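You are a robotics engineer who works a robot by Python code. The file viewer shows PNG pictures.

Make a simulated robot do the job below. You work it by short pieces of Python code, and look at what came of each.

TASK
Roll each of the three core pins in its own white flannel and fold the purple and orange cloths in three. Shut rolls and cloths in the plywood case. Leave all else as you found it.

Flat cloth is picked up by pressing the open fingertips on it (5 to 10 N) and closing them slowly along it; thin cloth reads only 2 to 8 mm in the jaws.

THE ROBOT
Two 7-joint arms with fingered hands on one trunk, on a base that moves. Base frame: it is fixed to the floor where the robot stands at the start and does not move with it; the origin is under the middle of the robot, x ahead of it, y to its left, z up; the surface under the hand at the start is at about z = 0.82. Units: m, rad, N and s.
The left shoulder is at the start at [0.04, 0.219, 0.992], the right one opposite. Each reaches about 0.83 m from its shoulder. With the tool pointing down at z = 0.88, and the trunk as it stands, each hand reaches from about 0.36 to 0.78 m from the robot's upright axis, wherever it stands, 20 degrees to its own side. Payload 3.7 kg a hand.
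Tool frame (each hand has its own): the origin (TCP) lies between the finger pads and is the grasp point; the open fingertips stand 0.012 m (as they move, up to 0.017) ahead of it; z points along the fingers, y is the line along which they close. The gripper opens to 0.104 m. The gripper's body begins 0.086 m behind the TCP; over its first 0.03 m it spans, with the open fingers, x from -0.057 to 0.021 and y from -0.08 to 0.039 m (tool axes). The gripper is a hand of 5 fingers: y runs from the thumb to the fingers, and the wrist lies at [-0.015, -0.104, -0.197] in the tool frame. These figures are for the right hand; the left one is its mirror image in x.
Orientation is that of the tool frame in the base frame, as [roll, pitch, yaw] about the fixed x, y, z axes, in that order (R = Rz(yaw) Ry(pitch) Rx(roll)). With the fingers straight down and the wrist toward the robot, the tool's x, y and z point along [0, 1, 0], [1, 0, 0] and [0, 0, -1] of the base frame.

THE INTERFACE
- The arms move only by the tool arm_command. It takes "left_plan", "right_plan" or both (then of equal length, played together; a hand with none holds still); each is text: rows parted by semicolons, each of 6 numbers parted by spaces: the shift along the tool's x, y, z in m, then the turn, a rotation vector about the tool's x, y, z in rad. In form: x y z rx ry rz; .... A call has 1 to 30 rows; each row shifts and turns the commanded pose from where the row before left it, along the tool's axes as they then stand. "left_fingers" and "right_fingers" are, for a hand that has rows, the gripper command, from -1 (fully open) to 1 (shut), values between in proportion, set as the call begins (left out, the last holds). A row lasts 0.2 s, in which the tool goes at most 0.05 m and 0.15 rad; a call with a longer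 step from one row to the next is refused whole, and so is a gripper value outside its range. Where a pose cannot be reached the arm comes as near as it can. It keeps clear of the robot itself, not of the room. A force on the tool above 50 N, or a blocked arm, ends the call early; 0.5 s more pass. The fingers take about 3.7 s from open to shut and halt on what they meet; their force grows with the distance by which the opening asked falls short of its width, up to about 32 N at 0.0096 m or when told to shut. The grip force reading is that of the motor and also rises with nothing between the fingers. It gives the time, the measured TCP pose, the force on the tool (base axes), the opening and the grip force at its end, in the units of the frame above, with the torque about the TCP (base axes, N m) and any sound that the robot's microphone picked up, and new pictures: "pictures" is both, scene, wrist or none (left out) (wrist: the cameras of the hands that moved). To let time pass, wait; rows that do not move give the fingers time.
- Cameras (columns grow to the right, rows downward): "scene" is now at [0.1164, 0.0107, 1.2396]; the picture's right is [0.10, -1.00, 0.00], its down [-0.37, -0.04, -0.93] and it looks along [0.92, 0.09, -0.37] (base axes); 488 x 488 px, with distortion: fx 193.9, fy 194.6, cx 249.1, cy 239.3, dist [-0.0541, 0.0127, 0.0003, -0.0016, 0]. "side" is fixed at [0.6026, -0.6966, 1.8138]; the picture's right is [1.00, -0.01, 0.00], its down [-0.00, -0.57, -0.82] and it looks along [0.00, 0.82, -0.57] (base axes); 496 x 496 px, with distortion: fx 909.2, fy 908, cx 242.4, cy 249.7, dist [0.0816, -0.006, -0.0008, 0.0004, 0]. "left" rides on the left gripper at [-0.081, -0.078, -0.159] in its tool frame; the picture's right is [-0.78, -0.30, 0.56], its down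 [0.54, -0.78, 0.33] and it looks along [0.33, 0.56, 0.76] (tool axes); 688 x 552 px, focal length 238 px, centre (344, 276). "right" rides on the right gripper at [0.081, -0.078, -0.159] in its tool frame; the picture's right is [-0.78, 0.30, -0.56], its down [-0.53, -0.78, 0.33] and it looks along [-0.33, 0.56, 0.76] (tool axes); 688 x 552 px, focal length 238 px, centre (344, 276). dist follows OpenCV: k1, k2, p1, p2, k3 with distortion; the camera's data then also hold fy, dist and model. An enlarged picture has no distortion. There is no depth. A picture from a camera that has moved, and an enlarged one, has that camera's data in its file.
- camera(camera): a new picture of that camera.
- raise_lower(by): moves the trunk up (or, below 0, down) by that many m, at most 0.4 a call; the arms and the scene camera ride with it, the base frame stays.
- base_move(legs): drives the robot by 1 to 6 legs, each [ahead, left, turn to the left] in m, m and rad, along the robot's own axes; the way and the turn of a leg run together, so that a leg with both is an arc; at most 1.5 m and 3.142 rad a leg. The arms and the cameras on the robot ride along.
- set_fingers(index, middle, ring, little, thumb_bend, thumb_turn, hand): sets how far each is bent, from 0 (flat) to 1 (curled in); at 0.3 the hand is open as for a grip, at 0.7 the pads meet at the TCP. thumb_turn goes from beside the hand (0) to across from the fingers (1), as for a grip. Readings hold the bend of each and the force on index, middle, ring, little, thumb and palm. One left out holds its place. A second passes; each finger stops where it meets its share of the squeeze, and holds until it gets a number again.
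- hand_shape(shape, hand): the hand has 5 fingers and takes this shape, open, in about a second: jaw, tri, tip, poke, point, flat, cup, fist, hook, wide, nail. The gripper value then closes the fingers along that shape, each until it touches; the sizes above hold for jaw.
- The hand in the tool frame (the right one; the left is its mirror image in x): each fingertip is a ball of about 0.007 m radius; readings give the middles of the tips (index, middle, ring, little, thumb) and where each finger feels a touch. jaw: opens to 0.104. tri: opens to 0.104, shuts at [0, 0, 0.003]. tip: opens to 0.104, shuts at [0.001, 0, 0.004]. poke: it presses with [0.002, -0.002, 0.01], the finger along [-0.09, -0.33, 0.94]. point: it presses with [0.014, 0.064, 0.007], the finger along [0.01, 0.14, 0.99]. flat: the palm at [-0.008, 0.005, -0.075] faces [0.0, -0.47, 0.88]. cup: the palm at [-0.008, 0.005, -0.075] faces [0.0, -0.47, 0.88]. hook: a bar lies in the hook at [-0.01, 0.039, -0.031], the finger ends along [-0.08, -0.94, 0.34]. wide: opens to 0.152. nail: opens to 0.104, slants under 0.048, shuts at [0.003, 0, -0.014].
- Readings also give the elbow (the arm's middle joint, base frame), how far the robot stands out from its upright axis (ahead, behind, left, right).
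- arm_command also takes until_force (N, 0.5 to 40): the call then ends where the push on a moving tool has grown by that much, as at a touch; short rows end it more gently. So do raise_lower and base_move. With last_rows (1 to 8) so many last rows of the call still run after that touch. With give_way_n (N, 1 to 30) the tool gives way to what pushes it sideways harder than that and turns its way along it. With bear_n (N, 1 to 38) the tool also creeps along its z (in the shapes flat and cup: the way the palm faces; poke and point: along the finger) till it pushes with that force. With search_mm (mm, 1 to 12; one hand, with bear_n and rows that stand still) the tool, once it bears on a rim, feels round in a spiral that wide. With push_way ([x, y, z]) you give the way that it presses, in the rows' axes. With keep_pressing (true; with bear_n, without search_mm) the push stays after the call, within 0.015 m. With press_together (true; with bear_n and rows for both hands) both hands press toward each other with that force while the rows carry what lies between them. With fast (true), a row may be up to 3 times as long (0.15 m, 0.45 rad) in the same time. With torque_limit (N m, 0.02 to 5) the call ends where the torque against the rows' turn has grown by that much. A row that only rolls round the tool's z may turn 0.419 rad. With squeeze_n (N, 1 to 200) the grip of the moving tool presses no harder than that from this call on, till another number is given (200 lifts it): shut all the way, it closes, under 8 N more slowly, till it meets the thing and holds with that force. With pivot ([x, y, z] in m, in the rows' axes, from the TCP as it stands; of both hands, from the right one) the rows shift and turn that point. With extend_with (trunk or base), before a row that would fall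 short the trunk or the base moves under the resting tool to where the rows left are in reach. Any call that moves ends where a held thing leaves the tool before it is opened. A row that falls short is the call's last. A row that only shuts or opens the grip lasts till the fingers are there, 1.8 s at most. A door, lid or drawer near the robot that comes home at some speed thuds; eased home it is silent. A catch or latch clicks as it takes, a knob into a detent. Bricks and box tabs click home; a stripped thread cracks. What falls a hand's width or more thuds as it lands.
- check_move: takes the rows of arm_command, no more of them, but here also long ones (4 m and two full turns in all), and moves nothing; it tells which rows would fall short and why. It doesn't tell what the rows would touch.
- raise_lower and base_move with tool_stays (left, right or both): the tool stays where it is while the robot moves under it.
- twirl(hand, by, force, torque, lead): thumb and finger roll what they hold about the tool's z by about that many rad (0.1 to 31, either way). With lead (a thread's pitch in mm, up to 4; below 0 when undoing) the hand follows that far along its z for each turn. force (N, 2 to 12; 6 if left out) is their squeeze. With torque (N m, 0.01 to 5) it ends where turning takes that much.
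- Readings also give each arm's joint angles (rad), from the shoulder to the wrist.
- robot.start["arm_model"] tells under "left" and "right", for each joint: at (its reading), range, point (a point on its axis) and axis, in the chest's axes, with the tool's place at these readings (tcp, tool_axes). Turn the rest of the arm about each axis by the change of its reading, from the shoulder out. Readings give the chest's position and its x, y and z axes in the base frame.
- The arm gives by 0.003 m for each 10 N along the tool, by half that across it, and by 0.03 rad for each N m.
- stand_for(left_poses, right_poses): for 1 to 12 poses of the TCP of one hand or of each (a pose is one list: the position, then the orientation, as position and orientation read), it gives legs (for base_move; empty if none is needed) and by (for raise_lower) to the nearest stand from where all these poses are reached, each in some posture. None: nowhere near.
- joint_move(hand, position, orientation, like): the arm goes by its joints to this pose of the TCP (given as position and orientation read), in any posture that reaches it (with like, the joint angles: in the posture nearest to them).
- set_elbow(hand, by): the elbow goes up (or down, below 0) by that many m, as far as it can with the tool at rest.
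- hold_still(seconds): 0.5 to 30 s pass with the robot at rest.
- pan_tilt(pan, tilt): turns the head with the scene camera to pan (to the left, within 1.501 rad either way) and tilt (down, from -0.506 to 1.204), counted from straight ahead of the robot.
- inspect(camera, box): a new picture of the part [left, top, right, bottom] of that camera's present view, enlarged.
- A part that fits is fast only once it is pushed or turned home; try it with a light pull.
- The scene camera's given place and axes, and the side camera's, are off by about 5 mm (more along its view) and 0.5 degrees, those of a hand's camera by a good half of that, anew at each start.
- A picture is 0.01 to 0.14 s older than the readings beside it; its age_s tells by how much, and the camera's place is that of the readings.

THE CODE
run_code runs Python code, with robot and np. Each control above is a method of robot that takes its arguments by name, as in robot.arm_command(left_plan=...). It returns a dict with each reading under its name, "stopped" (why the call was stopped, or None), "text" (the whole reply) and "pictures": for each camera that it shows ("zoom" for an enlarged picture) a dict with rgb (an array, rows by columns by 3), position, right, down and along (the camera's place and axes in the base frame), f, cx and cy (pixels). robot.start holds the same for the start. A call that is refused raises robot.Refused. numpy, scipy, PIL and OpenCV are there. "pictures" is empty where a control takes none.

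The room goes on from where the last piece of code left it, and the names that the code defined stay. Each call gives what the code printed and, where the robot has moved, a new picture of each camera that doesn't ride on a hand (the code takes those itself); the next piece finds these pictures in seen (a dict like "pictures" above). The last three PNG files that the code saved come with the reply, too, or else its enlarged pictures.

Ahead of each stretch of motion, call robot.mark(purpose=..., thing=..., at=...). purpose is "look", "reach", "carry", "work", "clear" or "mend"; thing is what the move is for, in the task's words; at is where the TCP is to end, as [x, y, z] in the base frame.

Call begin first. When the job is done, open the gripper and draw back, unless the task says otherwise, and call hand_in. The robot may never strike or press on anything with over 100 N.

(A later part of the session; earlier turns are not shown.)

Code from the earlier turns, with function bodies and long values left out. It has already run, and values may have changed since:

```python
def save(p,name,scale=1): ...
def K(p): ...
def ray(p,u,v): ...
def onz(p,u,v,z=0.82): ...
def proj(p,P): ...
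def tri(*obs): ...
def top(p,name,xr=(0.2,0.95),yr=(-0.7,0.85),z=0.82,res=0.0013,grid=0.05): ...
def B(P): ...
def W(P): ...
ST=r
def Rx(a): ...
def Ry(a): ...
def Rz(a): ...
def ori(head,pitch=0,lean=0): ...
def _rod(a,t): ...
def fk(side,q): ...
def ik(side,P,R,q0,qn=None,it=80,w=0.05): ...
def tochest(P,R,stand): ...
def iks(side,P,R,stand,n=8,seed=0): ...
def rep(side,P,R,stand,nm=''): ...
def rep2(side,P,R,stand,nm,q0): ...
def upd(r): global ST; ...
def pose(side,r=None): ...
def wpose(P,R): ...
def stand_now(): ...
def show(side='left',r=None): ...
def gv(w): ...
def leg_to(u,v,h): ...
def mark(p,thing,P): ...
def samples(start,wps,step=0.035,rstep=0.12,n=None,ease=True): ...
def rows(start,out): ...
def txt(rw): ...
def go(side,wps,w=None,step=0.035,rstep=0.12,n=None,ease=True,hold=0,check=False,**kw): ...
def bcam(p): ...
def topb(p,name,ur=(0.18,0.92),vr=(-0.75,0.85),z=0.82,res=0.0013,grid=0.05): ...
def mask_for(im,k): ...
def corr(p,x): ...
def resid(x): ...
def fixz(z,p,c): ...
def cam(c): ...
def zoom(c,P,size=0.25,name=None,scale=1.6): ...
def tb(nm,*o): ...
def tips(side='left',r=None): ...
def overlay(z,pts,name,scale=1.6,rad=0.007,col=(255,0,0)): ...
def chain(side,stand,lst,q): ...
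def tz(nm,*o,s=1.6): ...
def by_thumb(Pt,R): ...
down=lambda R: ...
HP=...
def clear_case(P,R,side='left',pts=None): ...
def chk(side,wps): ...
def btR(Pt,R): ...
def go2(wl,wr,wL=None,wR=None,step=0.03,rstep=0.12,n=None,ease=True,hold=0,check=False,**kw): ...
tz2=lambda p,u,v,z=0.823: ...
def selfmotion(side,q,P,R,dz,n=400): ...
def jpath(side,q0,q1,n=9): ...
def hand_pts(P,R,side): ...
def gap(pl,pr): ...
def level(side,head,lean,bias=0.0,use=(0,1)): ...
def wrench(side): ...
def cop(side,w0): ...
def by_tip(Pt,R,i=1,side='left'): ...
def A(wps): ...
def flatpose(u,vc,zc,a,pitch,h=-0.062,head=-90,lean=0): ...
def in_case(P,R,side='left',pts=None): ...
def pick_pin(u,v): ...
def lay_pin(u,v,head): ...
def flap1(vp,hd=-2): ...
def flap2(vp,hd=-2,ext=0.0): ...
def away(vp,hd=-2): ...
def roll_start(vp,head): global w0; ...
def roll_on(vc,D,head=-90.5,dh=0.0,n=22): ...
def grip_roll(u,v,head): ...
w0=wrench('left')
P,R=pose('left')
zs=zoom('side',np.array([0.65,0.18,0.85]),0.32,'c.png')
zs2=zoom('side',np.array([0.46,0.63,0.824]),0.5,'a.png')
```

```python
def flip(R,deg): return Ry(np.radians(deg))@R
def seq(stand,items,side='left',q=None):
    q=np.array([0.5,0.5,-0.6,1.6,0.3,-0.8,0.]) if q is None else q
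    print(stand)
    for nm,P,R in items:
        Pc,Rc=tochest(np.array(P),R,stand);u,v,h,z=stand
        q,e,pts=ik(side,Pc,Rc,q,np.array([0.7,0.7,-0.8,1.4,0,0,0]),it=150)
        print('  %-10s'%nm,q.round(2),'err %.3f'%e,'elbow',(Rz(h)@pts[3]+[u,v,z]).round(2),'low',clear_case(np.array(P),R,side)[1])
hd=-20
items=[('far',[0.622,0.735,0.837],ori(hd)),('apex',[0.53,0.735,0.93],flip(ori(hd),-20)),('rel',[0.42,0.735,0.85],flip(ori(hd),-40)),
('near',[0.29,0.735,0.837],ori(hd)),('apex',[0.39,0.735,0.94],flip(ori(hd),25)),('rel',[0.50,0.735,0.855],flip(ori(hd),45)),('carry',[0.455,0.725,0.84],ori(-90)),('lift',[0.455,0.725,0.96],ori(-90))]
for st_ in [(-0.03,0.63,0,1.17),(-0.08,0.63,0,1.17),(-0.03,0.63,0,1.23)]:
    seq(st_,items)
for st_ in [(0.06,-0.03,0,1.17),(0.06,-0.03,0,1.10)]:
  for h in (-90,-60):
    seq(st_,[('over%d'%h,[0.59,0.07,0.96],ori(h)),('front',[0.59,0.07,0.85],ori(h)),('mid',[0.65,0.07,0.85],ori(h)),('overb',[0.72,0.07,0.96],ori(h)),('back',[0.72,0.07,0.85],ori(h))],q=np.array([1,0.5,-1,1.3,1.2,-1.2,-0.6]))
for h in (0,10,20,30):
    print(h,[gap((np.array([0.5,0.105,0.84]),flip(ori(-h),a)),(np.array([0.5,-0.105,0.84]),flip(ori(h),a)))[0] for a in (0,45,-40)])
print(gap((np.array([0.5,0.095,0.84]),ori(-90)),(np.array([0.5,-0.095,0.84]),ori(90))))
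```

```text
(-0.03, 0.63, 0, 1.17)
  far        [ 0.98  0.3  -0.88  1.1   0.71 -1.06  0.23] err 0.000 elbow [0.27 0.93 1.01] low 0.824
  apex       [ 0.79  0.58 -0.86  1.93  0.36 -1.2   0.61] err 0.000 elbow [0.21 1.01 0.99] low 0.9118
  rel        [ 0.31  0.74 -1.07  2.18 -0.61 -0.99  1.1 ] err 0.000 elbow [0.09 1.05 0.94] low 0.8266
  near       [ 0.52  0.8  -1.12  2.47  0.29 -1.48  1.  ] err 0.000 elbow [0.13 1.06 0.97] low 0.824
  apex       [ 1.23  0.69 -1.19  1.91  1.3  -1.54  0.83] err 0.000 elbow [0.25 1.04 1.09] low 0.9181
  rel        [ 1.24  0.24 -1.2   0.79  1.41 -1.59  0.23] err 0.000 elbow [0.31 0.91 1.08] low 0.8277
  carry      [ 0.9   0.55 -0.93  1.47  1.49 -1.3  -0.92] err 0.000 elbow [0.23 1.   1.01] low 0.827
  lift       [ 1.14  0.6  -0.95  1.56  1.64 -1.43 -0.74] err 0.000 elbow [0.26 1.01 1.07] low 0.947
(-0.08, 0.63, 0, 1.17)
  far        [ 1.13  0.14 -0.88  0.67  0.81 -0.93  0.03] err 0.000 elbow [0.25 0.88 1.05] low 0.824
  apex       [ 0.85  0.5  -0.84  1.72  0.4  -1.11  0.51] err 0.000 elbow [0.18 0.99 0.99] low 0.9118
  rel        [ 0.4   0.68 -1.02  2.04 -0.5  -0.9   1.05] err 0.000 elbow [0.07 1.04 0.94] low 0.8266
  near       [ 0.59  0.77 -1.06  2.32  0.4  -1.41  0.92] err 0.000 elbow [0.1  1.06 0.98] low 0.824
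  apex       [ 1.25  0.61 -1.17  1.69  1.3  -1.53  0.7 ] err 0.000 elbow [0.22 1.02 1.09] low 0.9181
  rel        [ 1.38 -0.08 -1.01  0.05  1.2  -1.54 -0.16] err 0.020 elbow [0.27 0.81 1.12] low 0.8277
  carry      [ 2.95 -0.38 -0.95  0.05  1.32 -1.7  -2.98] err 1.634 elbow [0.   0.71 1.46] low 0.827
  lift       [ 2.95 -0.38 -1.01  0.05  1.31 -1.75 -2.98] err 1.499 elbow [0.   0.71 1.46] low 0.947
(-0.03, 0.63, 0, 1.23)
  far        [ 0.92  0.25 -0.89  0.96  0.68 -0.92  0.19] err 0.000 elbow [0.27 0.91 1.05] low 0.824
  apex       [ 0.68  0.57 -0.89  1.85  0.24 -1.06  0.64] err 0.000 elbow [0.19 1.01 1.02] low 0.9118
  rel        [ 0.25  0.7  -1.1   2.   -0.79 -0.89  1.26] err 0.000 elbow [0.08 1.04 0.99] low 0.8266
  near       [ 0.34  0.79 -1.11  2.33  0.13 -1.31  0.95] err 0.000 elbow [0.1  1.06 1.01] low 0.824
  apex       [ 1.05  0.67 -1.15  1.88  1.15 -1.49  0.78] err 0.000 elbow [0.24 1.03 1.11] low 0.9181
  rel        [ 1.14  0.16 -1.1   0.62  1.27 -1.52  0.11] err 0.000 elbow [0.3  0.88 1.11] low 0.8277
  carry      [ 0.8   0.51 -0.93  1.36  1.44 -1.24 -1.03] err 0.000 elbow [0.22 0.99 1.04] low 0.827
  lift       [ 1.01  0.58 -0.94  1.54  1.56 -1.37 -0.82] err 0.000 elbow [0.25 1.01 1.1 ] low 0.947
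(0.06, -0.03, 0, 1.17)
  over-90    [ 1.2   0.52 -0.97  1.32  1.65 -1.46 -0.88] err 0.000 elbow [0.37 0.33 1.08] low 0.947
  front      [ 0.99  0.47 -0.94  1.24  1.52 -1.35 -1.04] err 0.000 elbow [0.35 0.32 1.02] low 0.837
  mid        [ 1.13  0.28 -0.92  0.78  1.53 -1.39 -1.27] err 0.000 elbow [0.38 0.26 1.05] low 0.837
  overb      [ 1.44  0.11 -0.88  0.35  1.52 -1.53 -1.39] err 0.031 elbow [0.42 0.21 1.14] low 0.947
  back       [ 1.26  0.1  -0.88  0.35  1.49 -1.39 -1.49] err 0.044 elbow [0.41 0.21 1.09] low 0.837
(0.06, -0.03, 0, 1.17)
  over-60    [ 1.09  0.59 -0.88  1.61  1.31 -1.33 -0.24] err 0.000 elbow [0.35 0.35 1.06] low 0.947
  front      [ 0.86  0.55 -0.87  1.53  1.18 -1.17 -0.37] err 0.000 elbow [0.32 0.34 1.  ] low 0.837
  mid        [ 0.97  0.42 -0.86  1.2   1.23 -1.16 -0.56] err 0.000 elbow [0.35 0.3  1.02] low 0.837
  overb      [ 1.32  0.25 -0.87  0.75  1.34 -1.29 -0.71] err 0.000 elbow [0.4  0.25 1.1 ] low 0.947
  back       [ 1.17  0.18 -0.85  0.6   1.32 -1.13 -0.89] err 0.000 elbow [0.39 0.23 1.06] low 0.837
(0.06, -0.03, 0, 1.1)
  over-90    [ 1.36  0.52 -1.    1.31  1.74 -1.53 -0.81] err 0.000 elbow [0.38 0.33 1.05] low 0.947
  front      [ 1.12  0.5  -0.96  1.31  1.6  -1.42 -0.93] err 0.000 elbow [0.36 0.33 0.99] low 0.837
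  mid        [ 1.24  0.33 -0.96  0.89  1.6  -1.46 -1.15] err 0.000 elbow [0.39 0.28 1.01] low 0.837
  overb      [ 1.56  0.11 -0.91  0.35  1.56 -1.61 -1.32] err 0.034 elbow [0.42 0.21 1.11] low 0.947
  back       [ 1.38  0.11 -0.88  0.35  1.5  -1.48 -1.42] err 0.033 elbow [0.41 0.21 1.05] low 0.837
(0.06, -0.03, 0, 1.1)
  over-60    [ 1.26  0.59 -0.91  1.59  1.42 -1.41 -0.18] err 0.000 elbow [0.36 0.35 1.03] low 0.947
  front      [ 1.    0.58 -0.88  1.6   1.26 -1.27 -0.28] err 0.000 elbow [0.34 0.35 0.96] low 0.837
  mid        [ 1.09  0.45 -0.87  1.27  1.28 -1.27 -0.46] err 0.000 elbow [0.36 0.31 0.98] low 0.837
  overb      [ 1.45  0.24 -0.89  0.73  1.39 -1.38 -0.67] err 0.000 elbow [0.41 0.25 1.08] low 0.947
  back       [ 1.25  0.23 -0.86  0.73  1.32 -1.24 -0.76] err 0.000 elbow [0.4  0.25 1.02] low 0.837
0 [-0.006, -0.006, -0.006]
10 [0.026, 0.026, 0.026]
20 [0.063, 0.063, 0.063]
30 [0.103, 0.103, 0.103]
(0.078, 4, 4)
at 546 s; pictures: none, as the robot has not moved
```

```python
def rel2bench(ahead,left,z,R,stand=None):
    u,v,h,_=stand or stand_now()
    return (Rz(h)@np.array([ahead,left,0])+[u,v,z],Rz(h)@R)
wl=[(np.array([0.635,0.143,0.955]),ori(-85,2)),rel2bench(0.56,0.11,0.975,ori(-20,0))]
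wr=[(np.array([0.39,-0.02,0.955]),ori(25,-12)),rel2bench(0.56,-0.11,0.975,ori(20,0))]
sl=samples(pose('left'),wl,n=12);sr=samples(pose('right'),wr,n=12)
print([gap(a,b)[0] for a,b in zip(sl,sr)]);print([clear_case(*b,'right')[0] for b in sr])
print(go2(wl,wr,check=True))
mark('reach','purple cloth',np.array([0.622,0.735,0.84]))
r=go2(wl,wr,wL=0.032,wR=0.032,step=0.035,squeeze_n=200)
r=upd(robot.base_move(legs=[leg_to(-0.045,0.63,0)]));print(r['stopped'],stand_now())
r=upd(robot.pan_tilt(pan=0.0,tilt=0.8));show('left');show('right')
```

```text
[0.248, 0.237, 0.226, 0.217, 0.208, 0.198, 0.185, 0.172, 0.148, 0.112, 0.086, 0.073]
[0.1243, 0.1198, 0.1134, 0.1049, 0.095, 0.0829, 0.0705, 0.0598, 0.0534, 0.0532, 0.0549, 0.056]
every row is in reach
left fingertips at the last pose, as now bent (base frame): [[0.603, 0.211, 0.971], [0.615, 0.225, 0.972], [0.593, 0.262, 1.031], [0.599, 0.271, 1.037], [0.557, 0.258, 0.972]]
right fingertips at the last pose, as now bent (base frame): [[0.538, 0.037, 0.971], [0.539, 0.02, 0.971], [0.511, 0.003, 1.03], [0.509, -0.008, 1.037], [0.494, 0.027, 0.972]]
left t 548.9 stop: None P [0.612 0.152 0.975] y [ 0.698 -0.716 -0.   ] z [ 0.003  0.004 -1.   ] F [-0.2  0.5  0. ] w 0.0307 g 0.1 ff [0.1, 0.0, 0.0, 0.1, 0.0, 0.0]
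    q [ 1.06  0.5  -0.83  1.73  0.8  -1.51  0.52] elbow [0.483 0.492 1.043] stand [ 0.06   0.297 -0.453  1.17 ]
     ["left joints allow a turn about the tool's z of: [2.094, -2.443]", "right joints allow a turn about the tool's z of: [2.443, -2.094]"]
right t 548.9 stop: None P [ 0.516 -0.046  0.976] y [ 0.994 -0.107 -0.002] z [-0.002  0.    -1.   ] F [-0.1 -0.1  0.2] w 0.0301 g 0.0 ff [0.1, 0.0, 0.1, 0.0, 0.0, 0.0]
    q [ 1.09  0.53 -0.89  1.73  0.84 -1.48  0.55] elbow [ 0.165 -0.162  1.053] stand [ 0.06   0.297 -0.453  1.17 ]
     ["left joints allow a turn about the tool's z of: [2.094, -2.443]", "right joints allow a turn about the tool's z of: [2.443, -2.094]"]
None (np.float64(-0.043431901232955324), np.float64(0.6285718733409019), 0.0010000000000000009, 1.1703)
left t 553.1 stop: None P [0.516 0.738 0.975] y [ 0.941 -0.337 -0.001] z [-0.     0.001 -1.   ] F [-0.4  0.4 -0.2] w 0.0307 g 0.1 ff [0.0, 0.0, 0.0, 0.0, 0.0, 0.1]
    q [ 1.06  0.5  -0.83  1.73  0.8  -1.51  0.52] elbow [0.251 0.988 1.042] stand [-0.043  0.628  0.001  1.17 ]
right t 553.1 stop: None P [0.516 0.519 0.976] y [0.94  0.342 0.002] z [ 0.001  0.001 -1.   ] F [ 0.1 -0.3 -0.1] w 0.0301 g 0.0 ff [0.0, 0.1, 0.0, 0.0, 0.1, 0.0]
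    q [ 1.09  0.54 -0.89  1.73  0.84 -1.48  0.55] elbow [0.253 0.261 1.053] stand [-0.043  0.628  0.001  1.17 ]
at 553 s; pictures: scene, side
```

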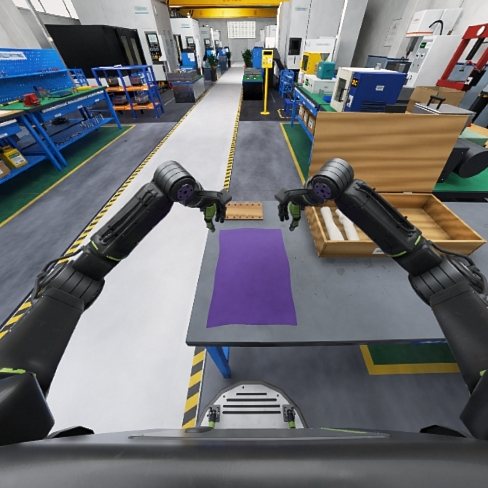

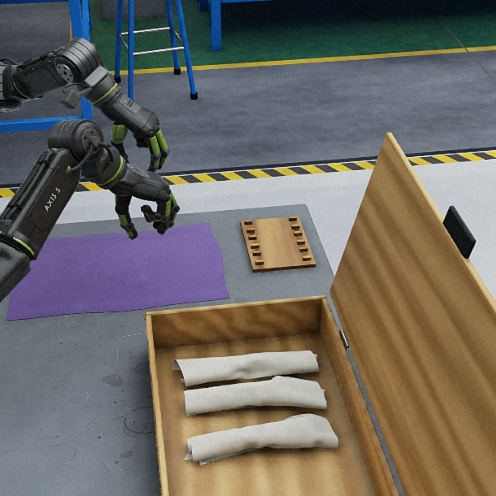

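```python
zc=zoom('scene',np.array([0.42,0.63,0.824]),0.52)
pl=cam('left');pr=cam('right')
topb(zc,'a.png',(0.22,0.72),(0.45,0.82),0.823,0.0006,0.02)
topb(pl,'b.png',(0.22,0.72),(0.45,0.82),0.823,0.0006,0.02)
topb(pr,'c.png',(0.22,0.72),(0.45,0.82),0.823,0.0006,0.02)
print(tips('left').round(4),tips('right').round(4));print(ST['left_fingertips'],ST['right_fingertips'])
```

```text
[[0.536 0.723 0.971]
 [0.541 0.739 0.971]
 [0.518 0.765 1.03 ]
 [0.521 0.775 1.036]
 [0.494 0.746 0.972]] [[0.536 0.535 0.972]
 [0.542 0.518 0.972]
 [0.518 0.493 1.03 ]
 [0.52  0.482 1.038]
 [0.494 0.511 0.972]]
[[-0.008, 0.0238, 0.0044], [0.0089, 0.0227, 0.0039], [0.0253, -0.0076, -0.0553], [0.0364, -0.0087, -0.0616], [-0.0001, -0.0241, 0.0033]] [[0.0079, 0.0235, 0.0038], [-0.0094, 0.0234, 0.004], [-0.0249, -0.0074, -0.0549], [-0.0364, -0.0089, -0.0624], [0.0005, -0.0239, 0.0036]]
at 553 s; pictures: a.png, b.png, c.png
```

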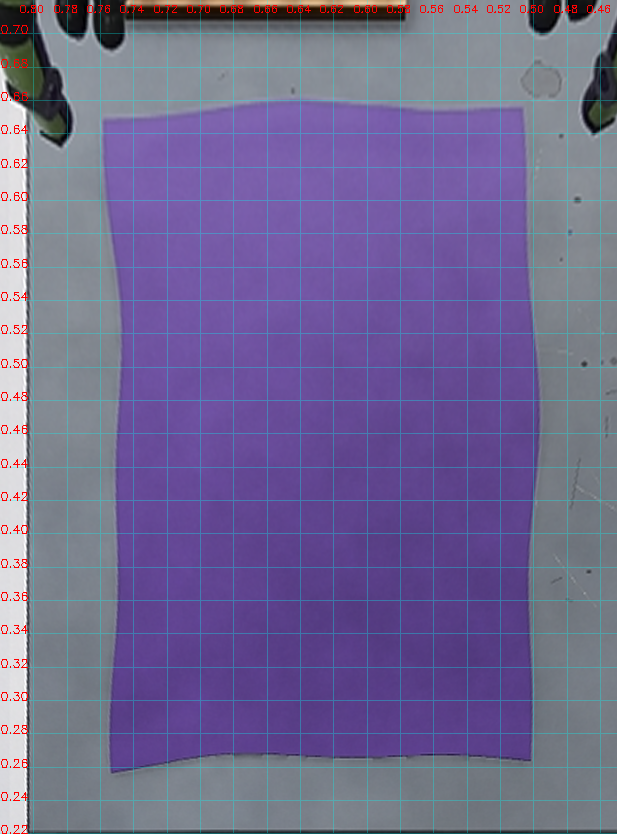

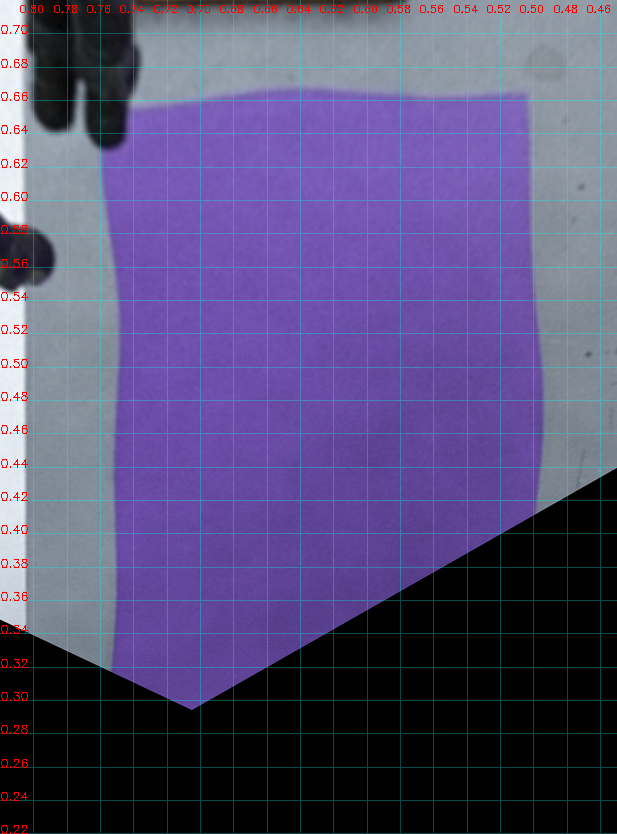

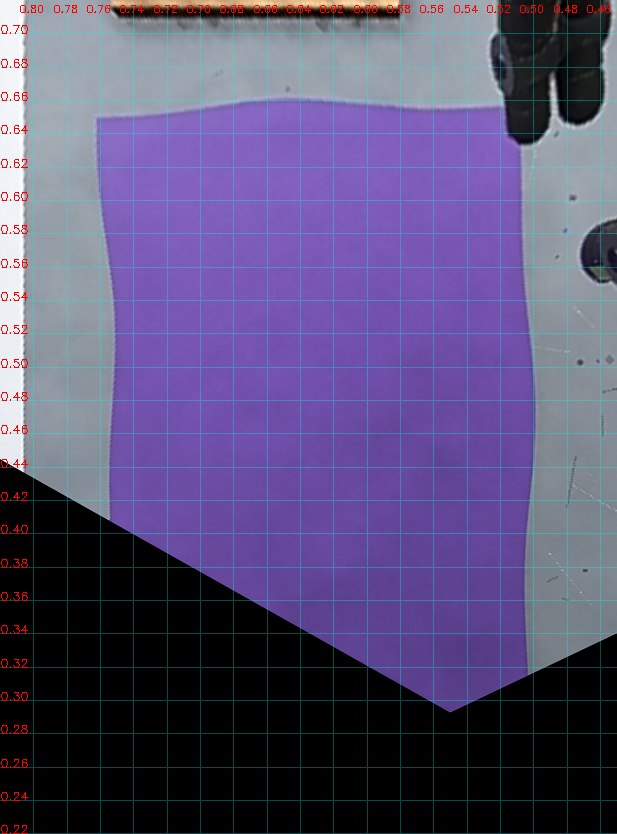

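```python
RL=ori(-20,-0.9);RR=ori(20,-0.6)
PL=np.array([0.625,0.728,0.843]);PR=np.array([0.625,0.535,0.840])
mark('reach','purple cloth far corners',PL)
r=go2([(PL+[-0.02,0,0.05],RL),(PL,RL)],[(PR+[-0.02,0,0.05],RR),(PR,RR)],step=0.03)
wl0=wrench('left');wr0=wrench('right')
r=go2([(PL-[0,0,0.011],RL)],[(PR-[0,0,0.011],RR)],n=3,ease=False,until_force=2.5)
r=go2([],[],n=0,hold=4,bear_n=8)
print(cop('left',wl0),cop('right',wr0))
zl=zoom('left',PL-[0,0,0.015],0.14,'a.png');zr=zoom('right',PR-[0,0,0.015],0.14,'b.png')
```

```text
left t 555.2 stop: None P [0.625 0.728 0.843] y [ 0.941 -0.339  0.016] z [ 0.015 -0.003 -1.   ] F [-0.5  0.4 -0.1] w 0.0307 g 0.1 ff [0.0, 0.0, 0.1, 0.0, 0.0, 0.1]
    q [ 1.02  0.27 -0.89  1.05  0.71 -1.04  0.23] elbow [0.267 0.917 1.019] stand [-0.043  0.628  0.001  1.17 ]
     ["left joints allow a turn about the tool's z of: [0.698, -1.396]", "right joints allow a turn about the tool's z of: [1.222, -0.698]"]
right t 555.2 stop: None P [0.625 0.534 0.84 ] y [0.939 0.343 0.007] z [ 0.007 -0.001 -1.   ] F [ 0.1 -0.1  0. ] w 0.0301 g 0.0 ff [0.1, 0.0, 0.1, 0.0, 0.1, 0.1]
    q [ 1.04  0.27 -0.95  1.03  0.74 -1.02  0.26] elbow [0.272 0.339 1.025] stand [-0.043  0.628  0.001  1.17 ]
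     ["left joints allow a turn about the tool's z of: [0.698, -1.396]", "right joints allow a turn about the tool's z of: [1.222, -0.698]"]
left t 556.3 stop: stopped in row 3 (left hand): the force on the tool changed by as much as was asked; the commanded pose now lies on the row's line, as far along as the tool got P [0.625 0.728 0.839] y [ 0.938 -0.346  0.018] z [ 0.017 -0.004 -1.   ] F [-0.3  0.8  0.8] w 0.0313 g 0.0 ff [0.0, 0.0, 0.0, 0.0, 0.0, 0.0]
    q [ 1.02  0.26 -0.89  1.03  0.72 -1.03  0.22] elbow [0.267 0.916 1.018] stand [-0.043  0.628  0.001  1.17 ]
     ["left joints allow a turn about the tool's z of: [0.698, -1.396]", "right joints allow a turn about the tool's z of: [1.396, -0.698]", "stopped in row 3 (left hand): the force on the tool changed by as much as was asked; the commanded pose now lies on the row's line, as far along as the tool got"]
right t 556.3 stop: stopped in row 3 (left hand): the force on the tool changed by as much as was asked; the commanded pose now lies on the row's line, as far along as the tool got P [0.626 0.535 0.835] y [0.939 0.343 0.009] z [ 0.009  0.    -1.   ] F [-0.1 -0.2 -0.1] w 0.0301 g 0.0 ff [0.0, 0.0, 0.0, 0.0, 0.0, 0.0]
    q [ 1.04  0.26 -0.95  1.02  0.74 -1.01  0.25] elbow [0.271 0.343 1.024] stand [-0.043  0.628  0.001  1.17 ]
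     ["left joints allow a turn about the tool's z of: [0.698, -1.396]", "right joints allow a turn about the tool's z of: [1.396, -0.698]", "stopped in row 3 (left hand): the force on the tool changed by as much as was asked; the commanded pose now lies on the row's line, as far along as the tool got"]
left t 557.6 stop: None P [0.625 0.728 0.839] y [ 0.938 -0.346  0.018] z [ 0.018 -0.003 -1.   ] F [-0.5  0.8  8.1] w 0.0301 g 0.1 ff [0.0, 0.0, 0.0, 0.0, 0.0, 0.0]
    q [ 1.02  0.26 -0.89  1.02  0.72 -1.02  0.21] elbow [0.268 0.914 1.019] stand [-0.043  0.628  0.001  1.17 ]
     ["left joints allow a turn about the tool's z of: [0.698, -1.396]", "right joints allow a turn about the tool's z of: [1.222, -0.698]"]
right t 557.6 stop: None P [0.625 0.536 0.831] y [0.939 0.343 0.011] z [ 0.011 -0.    -1.   ] F [-1.2 -0.4  9.2] w 0.0327 g 0.0 ff [0.0, 0.1, 0.0, 0.0, 0.0, 0.0]
    q [ 1.04  0.26 -0.95  0.99  0.74 -0.99  0.24] elbow [0.272 0.345 1.023] stand [-0.043  0.628  0.001  1.17 ]
     ["left joints allow a turn about the tool's z of: [0.698, -1.396]", "right joints allow a turn about the tool's z of: [1.222, -0.698]"]
('F', array([-0. ,  0.4,  8.2]), 'cop(tool x,y)', array([ 0.001, -0.017])) ('F', array([-1.3, -0.3,  9.2]), 'cop(tool x,y)', array([ 0.001, -0.023]))
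at 558 s; pictures: scene, side, a.png, b.png
```

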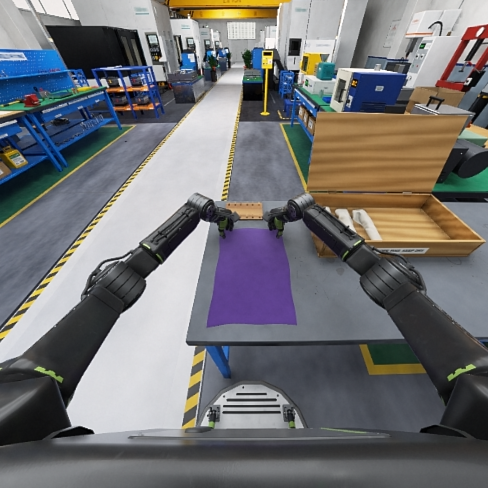

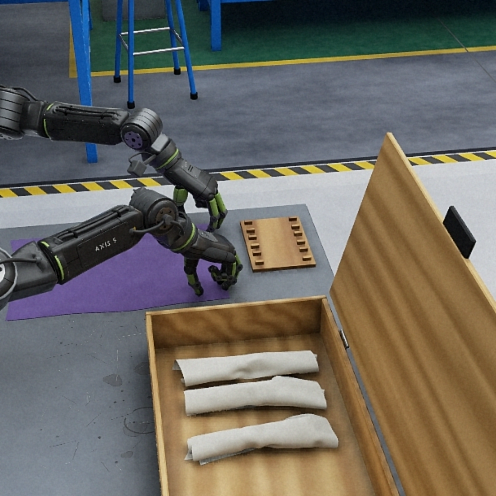

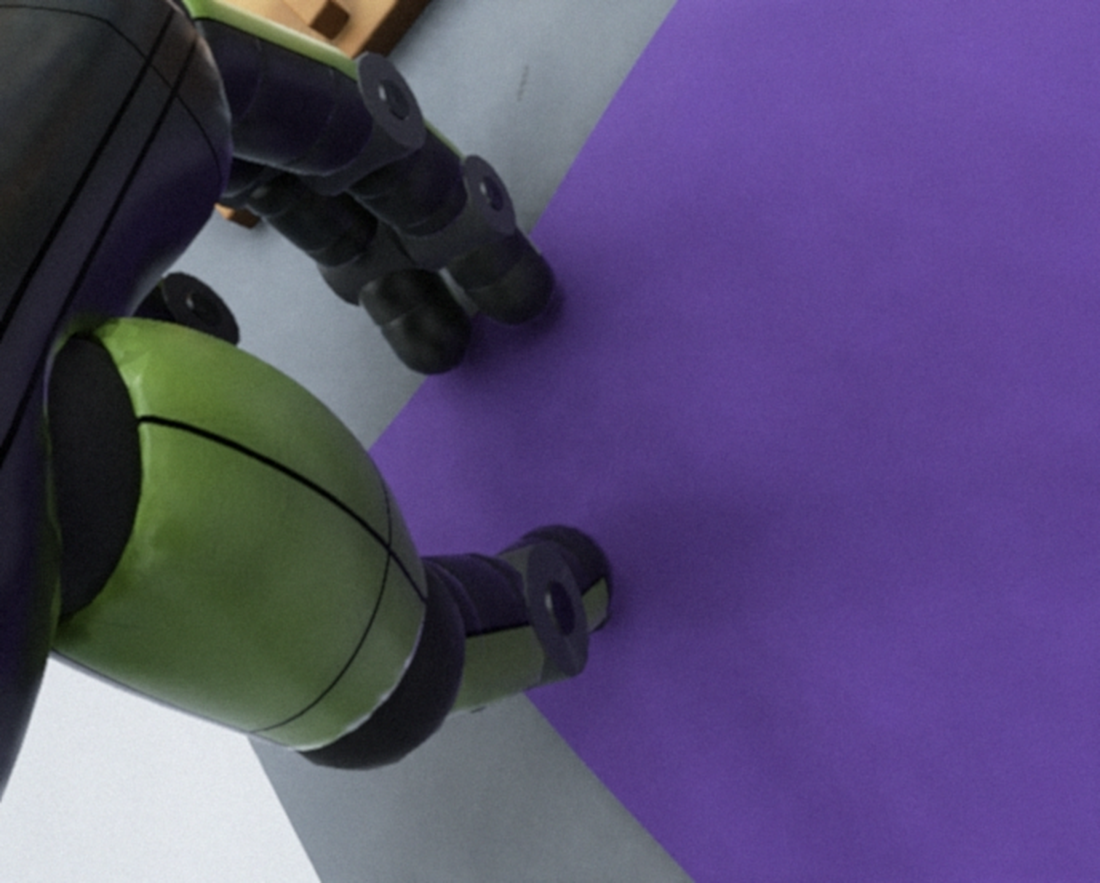

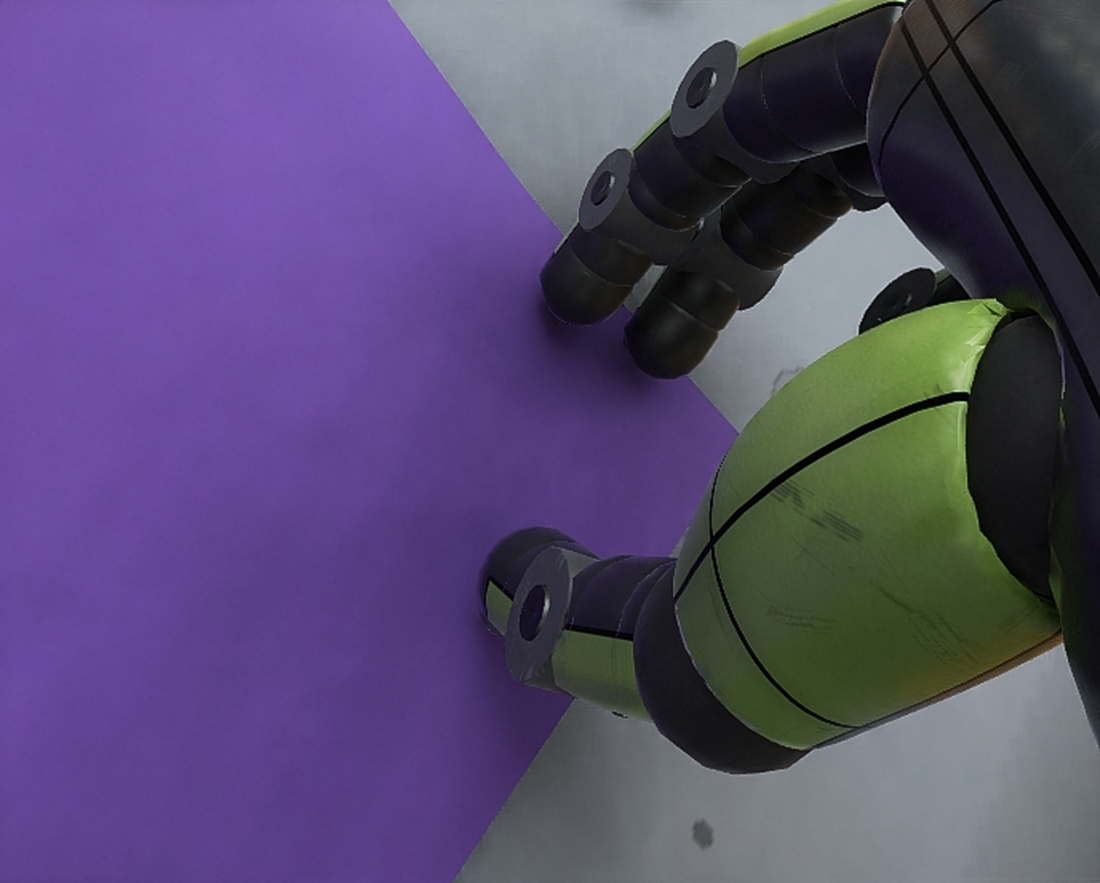

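```python
def press2(dl,dr,bear=9,n=3,**kw):
    a='0 0 0 %.5f 0 0;'%np.radians(dl)+';'.join(['0 0 0 0 0 0']*n);b='0 0 0 %.5f 0 0;'%np.radians(dr)+';'.join(['0 0 0 0 0 0']*n)
    r=upd(robot.arm_command(left_plan=a,right_plan=b,bear_n=bear,**kw));show('left');show('right');print(cop('left',wl0),cop('right',wr0));return r
mark('work','purple cloth far corners',PL)
r=press2(0.4,0.7)
```

```text
left t 558.9 stop: None P [0.626 0.727 0.838] y [ 0.938 -0.347  0.014] z [ 0.012 -0.007 -1.   ] F [-0.6  0.5  8.8] w 0.0331 g 0.0 ff [0.0, 0.0, 0.0, 0.0, 0.0, 0.0]
    q [ 1.02  0.25 -0.89  1.    0.72 -1.02  0.2 ] elbow [0.268 0.912 1.019] stand [-0.043  0.628  0.001  1.17 ]
     ["left joints allow a turn about the tool's z of: [0.698, -1.222]", "right joints allow a turn about the tool's z of: [1.222, -0.698]"]
right t 558.9 stop: None P [0.626 0.536 0.831] y [ 0.939  0.344 -0.001] z [-0.001 -0.    -1.   ] F [-1.5 -0.8  9.5] w 0.0338 g 0.0 ff [0.1, 0.0, 0.0, 0.1, 0.0, 0.1]
    q [ 1.04  0.25 -0.95  0.97  0.75 -1.    0.23] elbow [0.273 0.347 1.024] stand [-0.043  0.628  0.001  1.17 ]
     ["left joints allow a turn about the tool's z of: [0.698, -1.222]", "right joints allow a turn about the tool's z of: [1.222, -0.698]"]
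('F', array([-0.2,  0.1,  8.9]), 'cop(tool x,y)', array([ 0.001, -0.011])) ('F', array([-1.6, -0.7,  9.5]), 'cop(tool x,y)', array([-0.   , -0.026]))
at 559 s; pictures: scene, side
```

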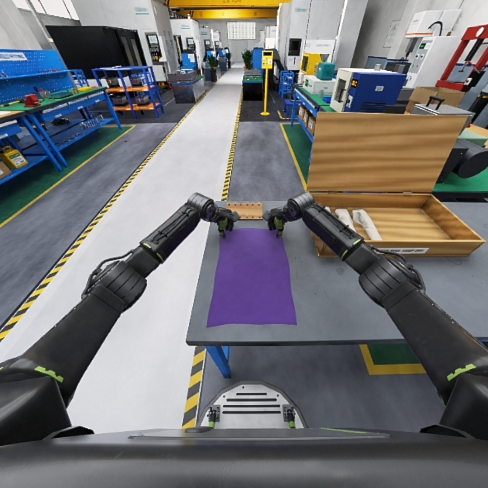

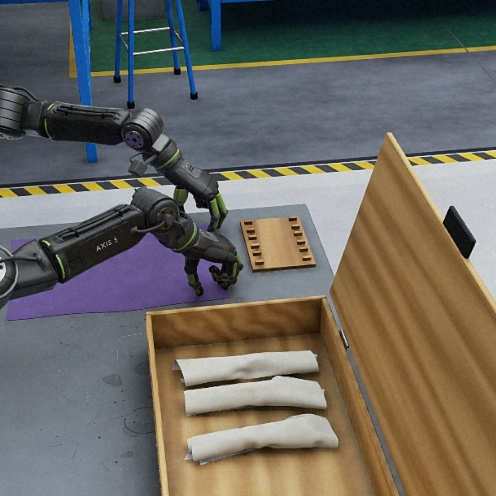

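```python
print(ST['right_fingertips'],ST['left_fingertips'])
r=press2(0.0,0.7)
print(ST['right_fingertips'])
```

```text
[[0.0093, 0.0229, 0.0037], [-0.0085, 0.0229, 0.0041], [-0.0249, -0.0074, -0.0549], [-0.0364, -0.0089, -0.0624], [-0.0001, -0.0251, 0.0029]] [[-0.0082, 0.0231, 0.0042], [0.0079, 0.0239, 0.0039], [0.0253, -0.0076, -0.0553], [0.0364, -0.0087, -0.0616], [0.0, -0.0243, 0.0033]]
left t 560.2 stop: None P [0.626 0.728 0.838] y [ 0.938 -0.347  0.011] z [ 0.01  -0.004 -1.   ] F [-0.6  1.3  9. ] w 0.0329 g 0.0 ff [0.0, 0.0, 0.0, 0.0, 0.0, 0.0]
    q [ 1.02  0.25 -0.89  1.    0.73 -1.02  0.2 ] elbow [0.269 0.912 1.02 ] stand [-0.043  0.628  0.001  1.17 ]
     ["left joints allow a turn about the tool's z of: [0.698, -1.222]", "right joints allow a turn about the tool's z of: [1.222, -0.698]"]
right t 560.2 stop: None P [0.626 0.536 0.831] y [ 0.939  0.345 -0.006] z [-0.007  0.003 -1.   ] F [-2.  -0.3  9.4] w 0.0313 g 0.0 ff [0.0, 0.1, 0.1, 0.0, 0.1, 0.1]
    q [ 1.05  0.24 -0.95  0.96  0.76 -1.    0.22] elbow [0.274 0.349 1.026] stand [-0.043  0.628  0.001  1.17 ]
     ["left joints allow a turn about the tool's z of: [0.698, -1.222]", "right joints allow a turn about the tool's z of: [1.222, -0.698]"]
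('F', array([-0.2,  0.9,  9.1]), 'cop(tool x,y)', array([ 0.002, -0.019])) ('F', array([-2.1, -0.2,  9.4]), 'cop(tool x,y)', array([ 0.002, -0.009]))
[[0.0097, 0.0231, 0.0036], [-0.0087, 0.0239, 0.0042], [-0.0249, -0.0074, -0.0549], [-0.0364, -0.0089, -0.0624], [-0.0005, -0.0241, 0.0032]]
at 560 s; pictures: scene, side
```

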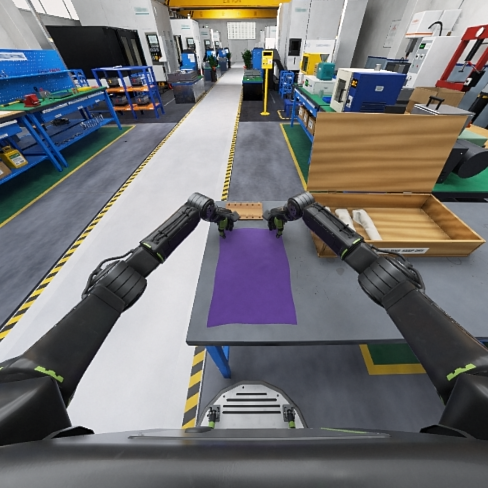

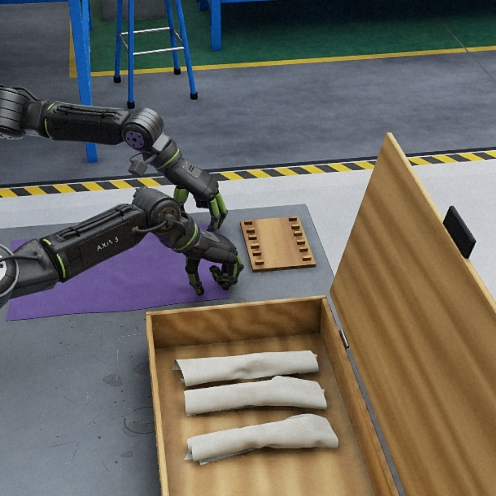

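```python
r=press2(0.25,0.0,bear=9,n=9,left_fingers=1,right_fingers=1,squeeze_n=10)
print(tips('left').round(4),tips('right').round(4))
zl=zoom('left',PL-[0,0,0.015],0.16,'a.png');zr=zoom('right',PR-[0,0,0.015],0.16,'b.png')
zc=zoom('scene',np.array([0.42,0.63,0.824]),0.52)
topb(zc,'c.png',(0.22,0.72),(0.45,0.82),0.823,0.0006,0.02)
```

```text
left t 562.7 stop: None P [0.626 0.726 0.839] y [ 0.938 -0.345  0.018] z [ 0.016 -0.008 -1.   ] F [ 0.  -1.3  9.3] w 0.0 g 10.1 ff [0.0, 0.0, 0.1, 0.0, 0.0, 0.1]
    q [ 1.02  0.25 -0.89  1.01  0.72 -1.02  0.2 ] elbow [0.269 0.912 1.019] stand [-0.043  0.628  0.001  1.17 ]
     ["left joints allow a turn about the tool's z of: [0.698, -1.396]", "right joints allow a turn about the tool's z of: [1.222, -0.698]"]
right t 562.7 stop: None P [0.627 0.537 0.832] y [0.939 0.345 0.001] z [-0.001  0.005 -1.   ] F [1.6 1.5 9.4] w 0.0 g 9.4 ff [0.1, 0.0, 0.1, 0.0, 0.0, 0.0]
    q [ 1.05  0.24 -0.95  0.96  0.76 -1.    0.22] elbow [0.273 0.348 1.025] stand [-0.043  0.628  0.001  1.17 ]
     ["left joints allow a turn about the tool's z of: [0.698, -1.396]", "right joints allow a turn about the tool's z of: [1.222, -0.698]"]
('F', array([ 0.5, -1.7,  9.4]), 'cop(tool x,y)', array([ 0.009, -0.004])) ('F', array([1.5, 1.6, 9.4]), 'cop(tool x,y)', array([ 0.   , -0.005]))
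[[0.631 0.714 0.835]
 [0.632 0.731 0.835]
 [0.627 0.752 0.9  ]
 [0.631 0.763 0.905]
 [0.62  0.728 0.834]] [[0.629 0.547 0.827]
 [0.634 0.532 0.827]
 [0.628 0.511 0.893]
 [0.632 0.501 0.898]
 [0.618 0.533 0.829]]
at 563 s; pictures: scene, side, a.png, b.png, c.png
```

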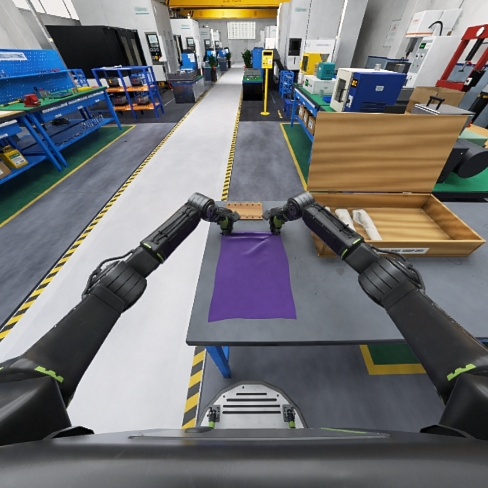

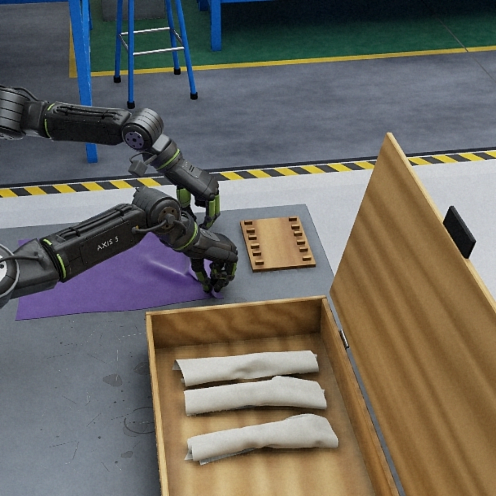

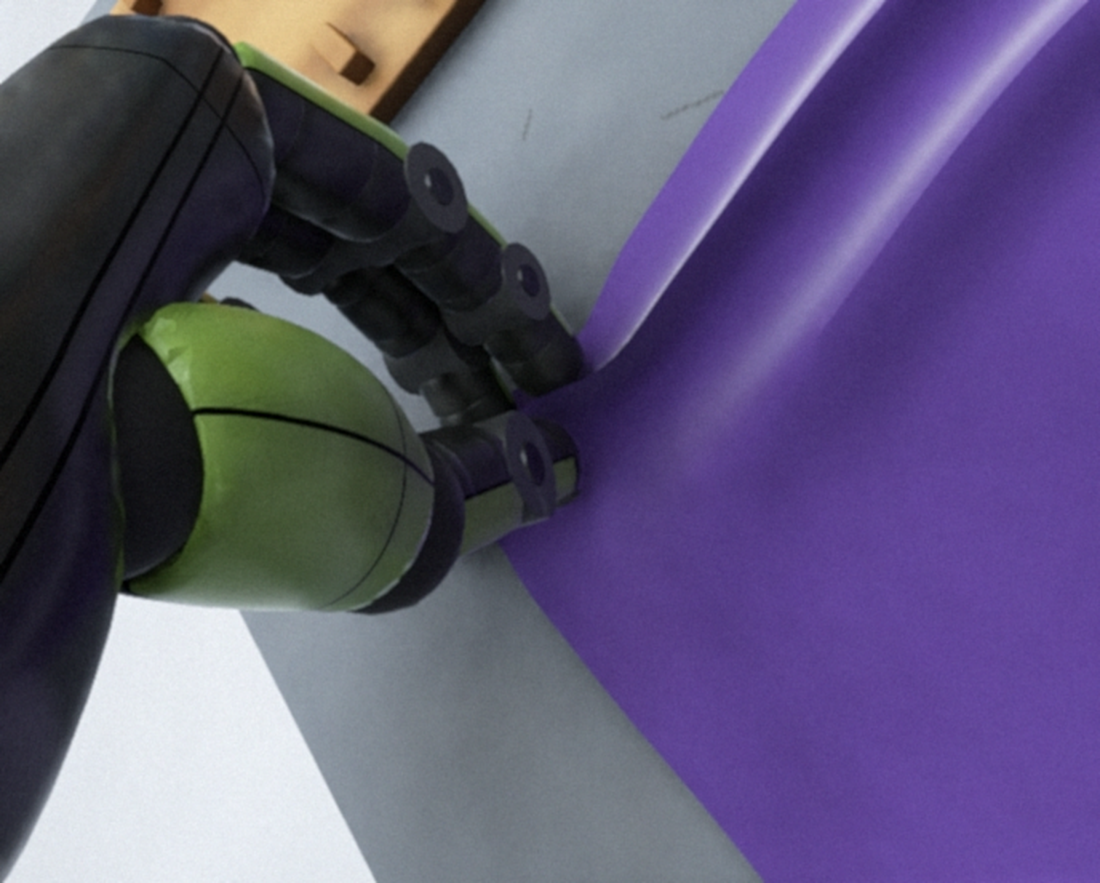

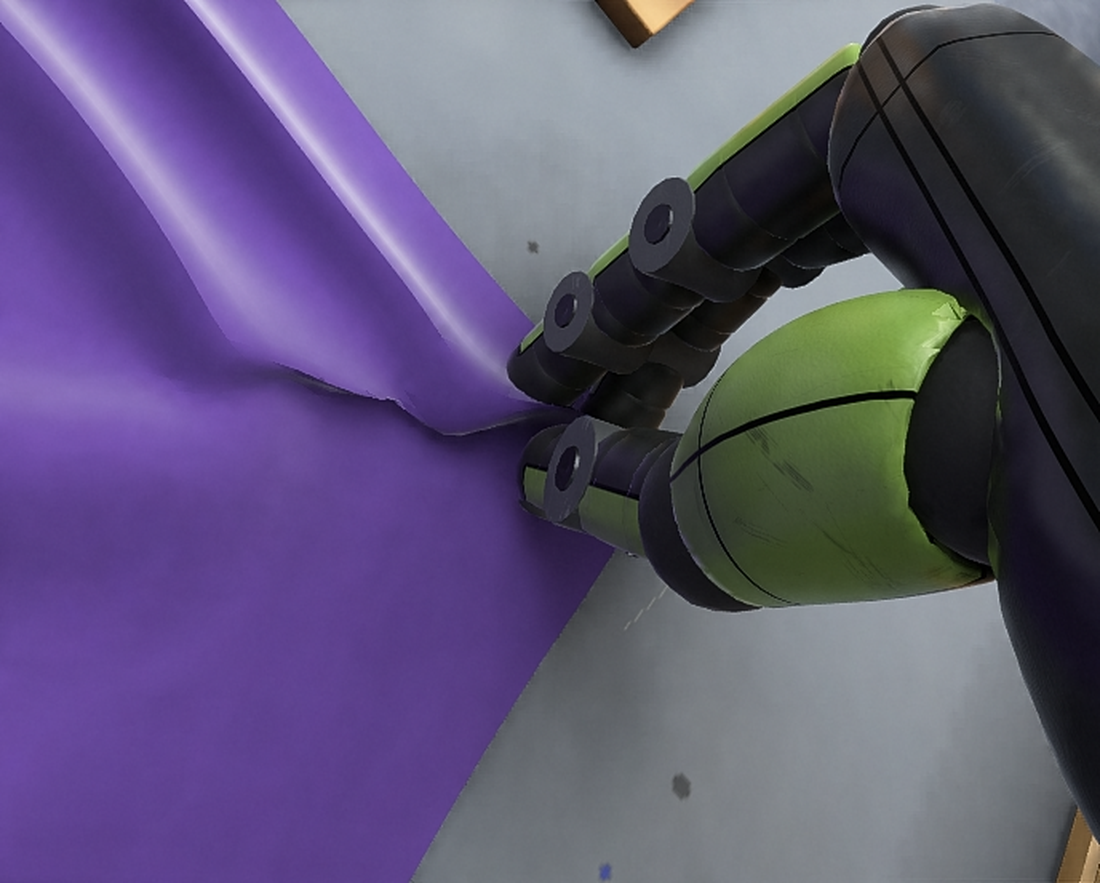

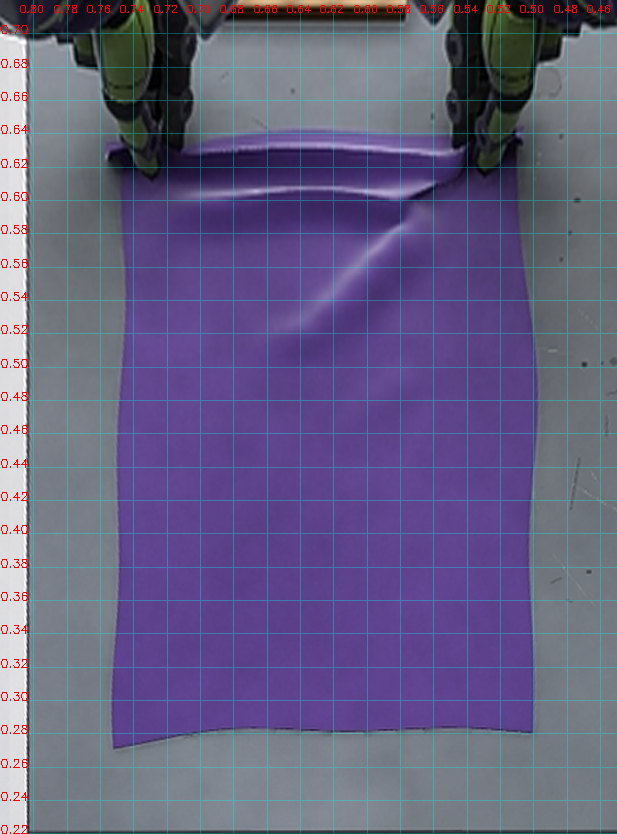

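```python
PL0,RL0=pose('left');PR0,RR0=pose('right')
def both(lst):
    return [(np.array([u,PL0[1],PL0[2]+dz]),flip(RL0,a)) for u,dz,a in lst],[(np.array([u,PR0[1],PR0[2]+dz]),flip(RR0,a)) for u,dz,a in lst]
wl,wr=both([(0.618,0.026,-8),(0.595,0.054,-18),(0.549,0.070,-28)])
mark('work','purple cloth, far third',np.array([0.476,PL0[1],0.848]))
r=go2(wl,wr,step=0.014)
zl=zoom('left',pose('left')[0]-[0,0.04,0.03],0.24,'a.png');zr=zoom('right',pose('right')[0]-[0,-0.04,0.03],0.24,'b.png')
zs=zoom('side',np.array([0.5,0.6,0.86]),0.4,'c.png')
```

```text
left t 565.3 stop: None P [0.549 0.727 0.903] y [ 0.827 -0.345  0.443] z [ 0.471 -0.004 -0.882] F [-0.6 -0.2  0.9] w 0.0 g 9.3 ff [0.1, 0.0, 0.1, 0.1, 0.0, 0.0]
    q [ 0.68  0.52 -0.84  1.83  0.14 -1.    0.61] elbow [0.185 0.992 0.959] stand [-0.043  0.628  0.001  1.17 ]
     ["left joints allow a turn about the tool's z of: [3.665, -1.92]", "right joints allow a turn about the tool's z of: [2.094, -3.665]"]
right t 565.3 stop: None P [0.548 0.536 0.896] y [0.835 0.342 0.431] z [ 0.459 -0.003 -0.888] F [ 0.9  3.3 -0.7] w 0.0 g 9.9 ff [0.0, 0.1, 0.0, 0.1, 0.1, 0.0]
    q [ 0.74  0.54 -0.93  1.81  0.13 -1.01  0.69] elbow [0.195 0.261 0.97 ] stand [-0.043  0.628  0.001  1.17 ]
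     ["left joints allow a turn about the tool's z of: [3.665, -1.92]", "right joints allow a turn about the tool's z of: [2.094, -3.665]"]
at 567 s; pictures: scene, side, a.png, b.png, c.png
```

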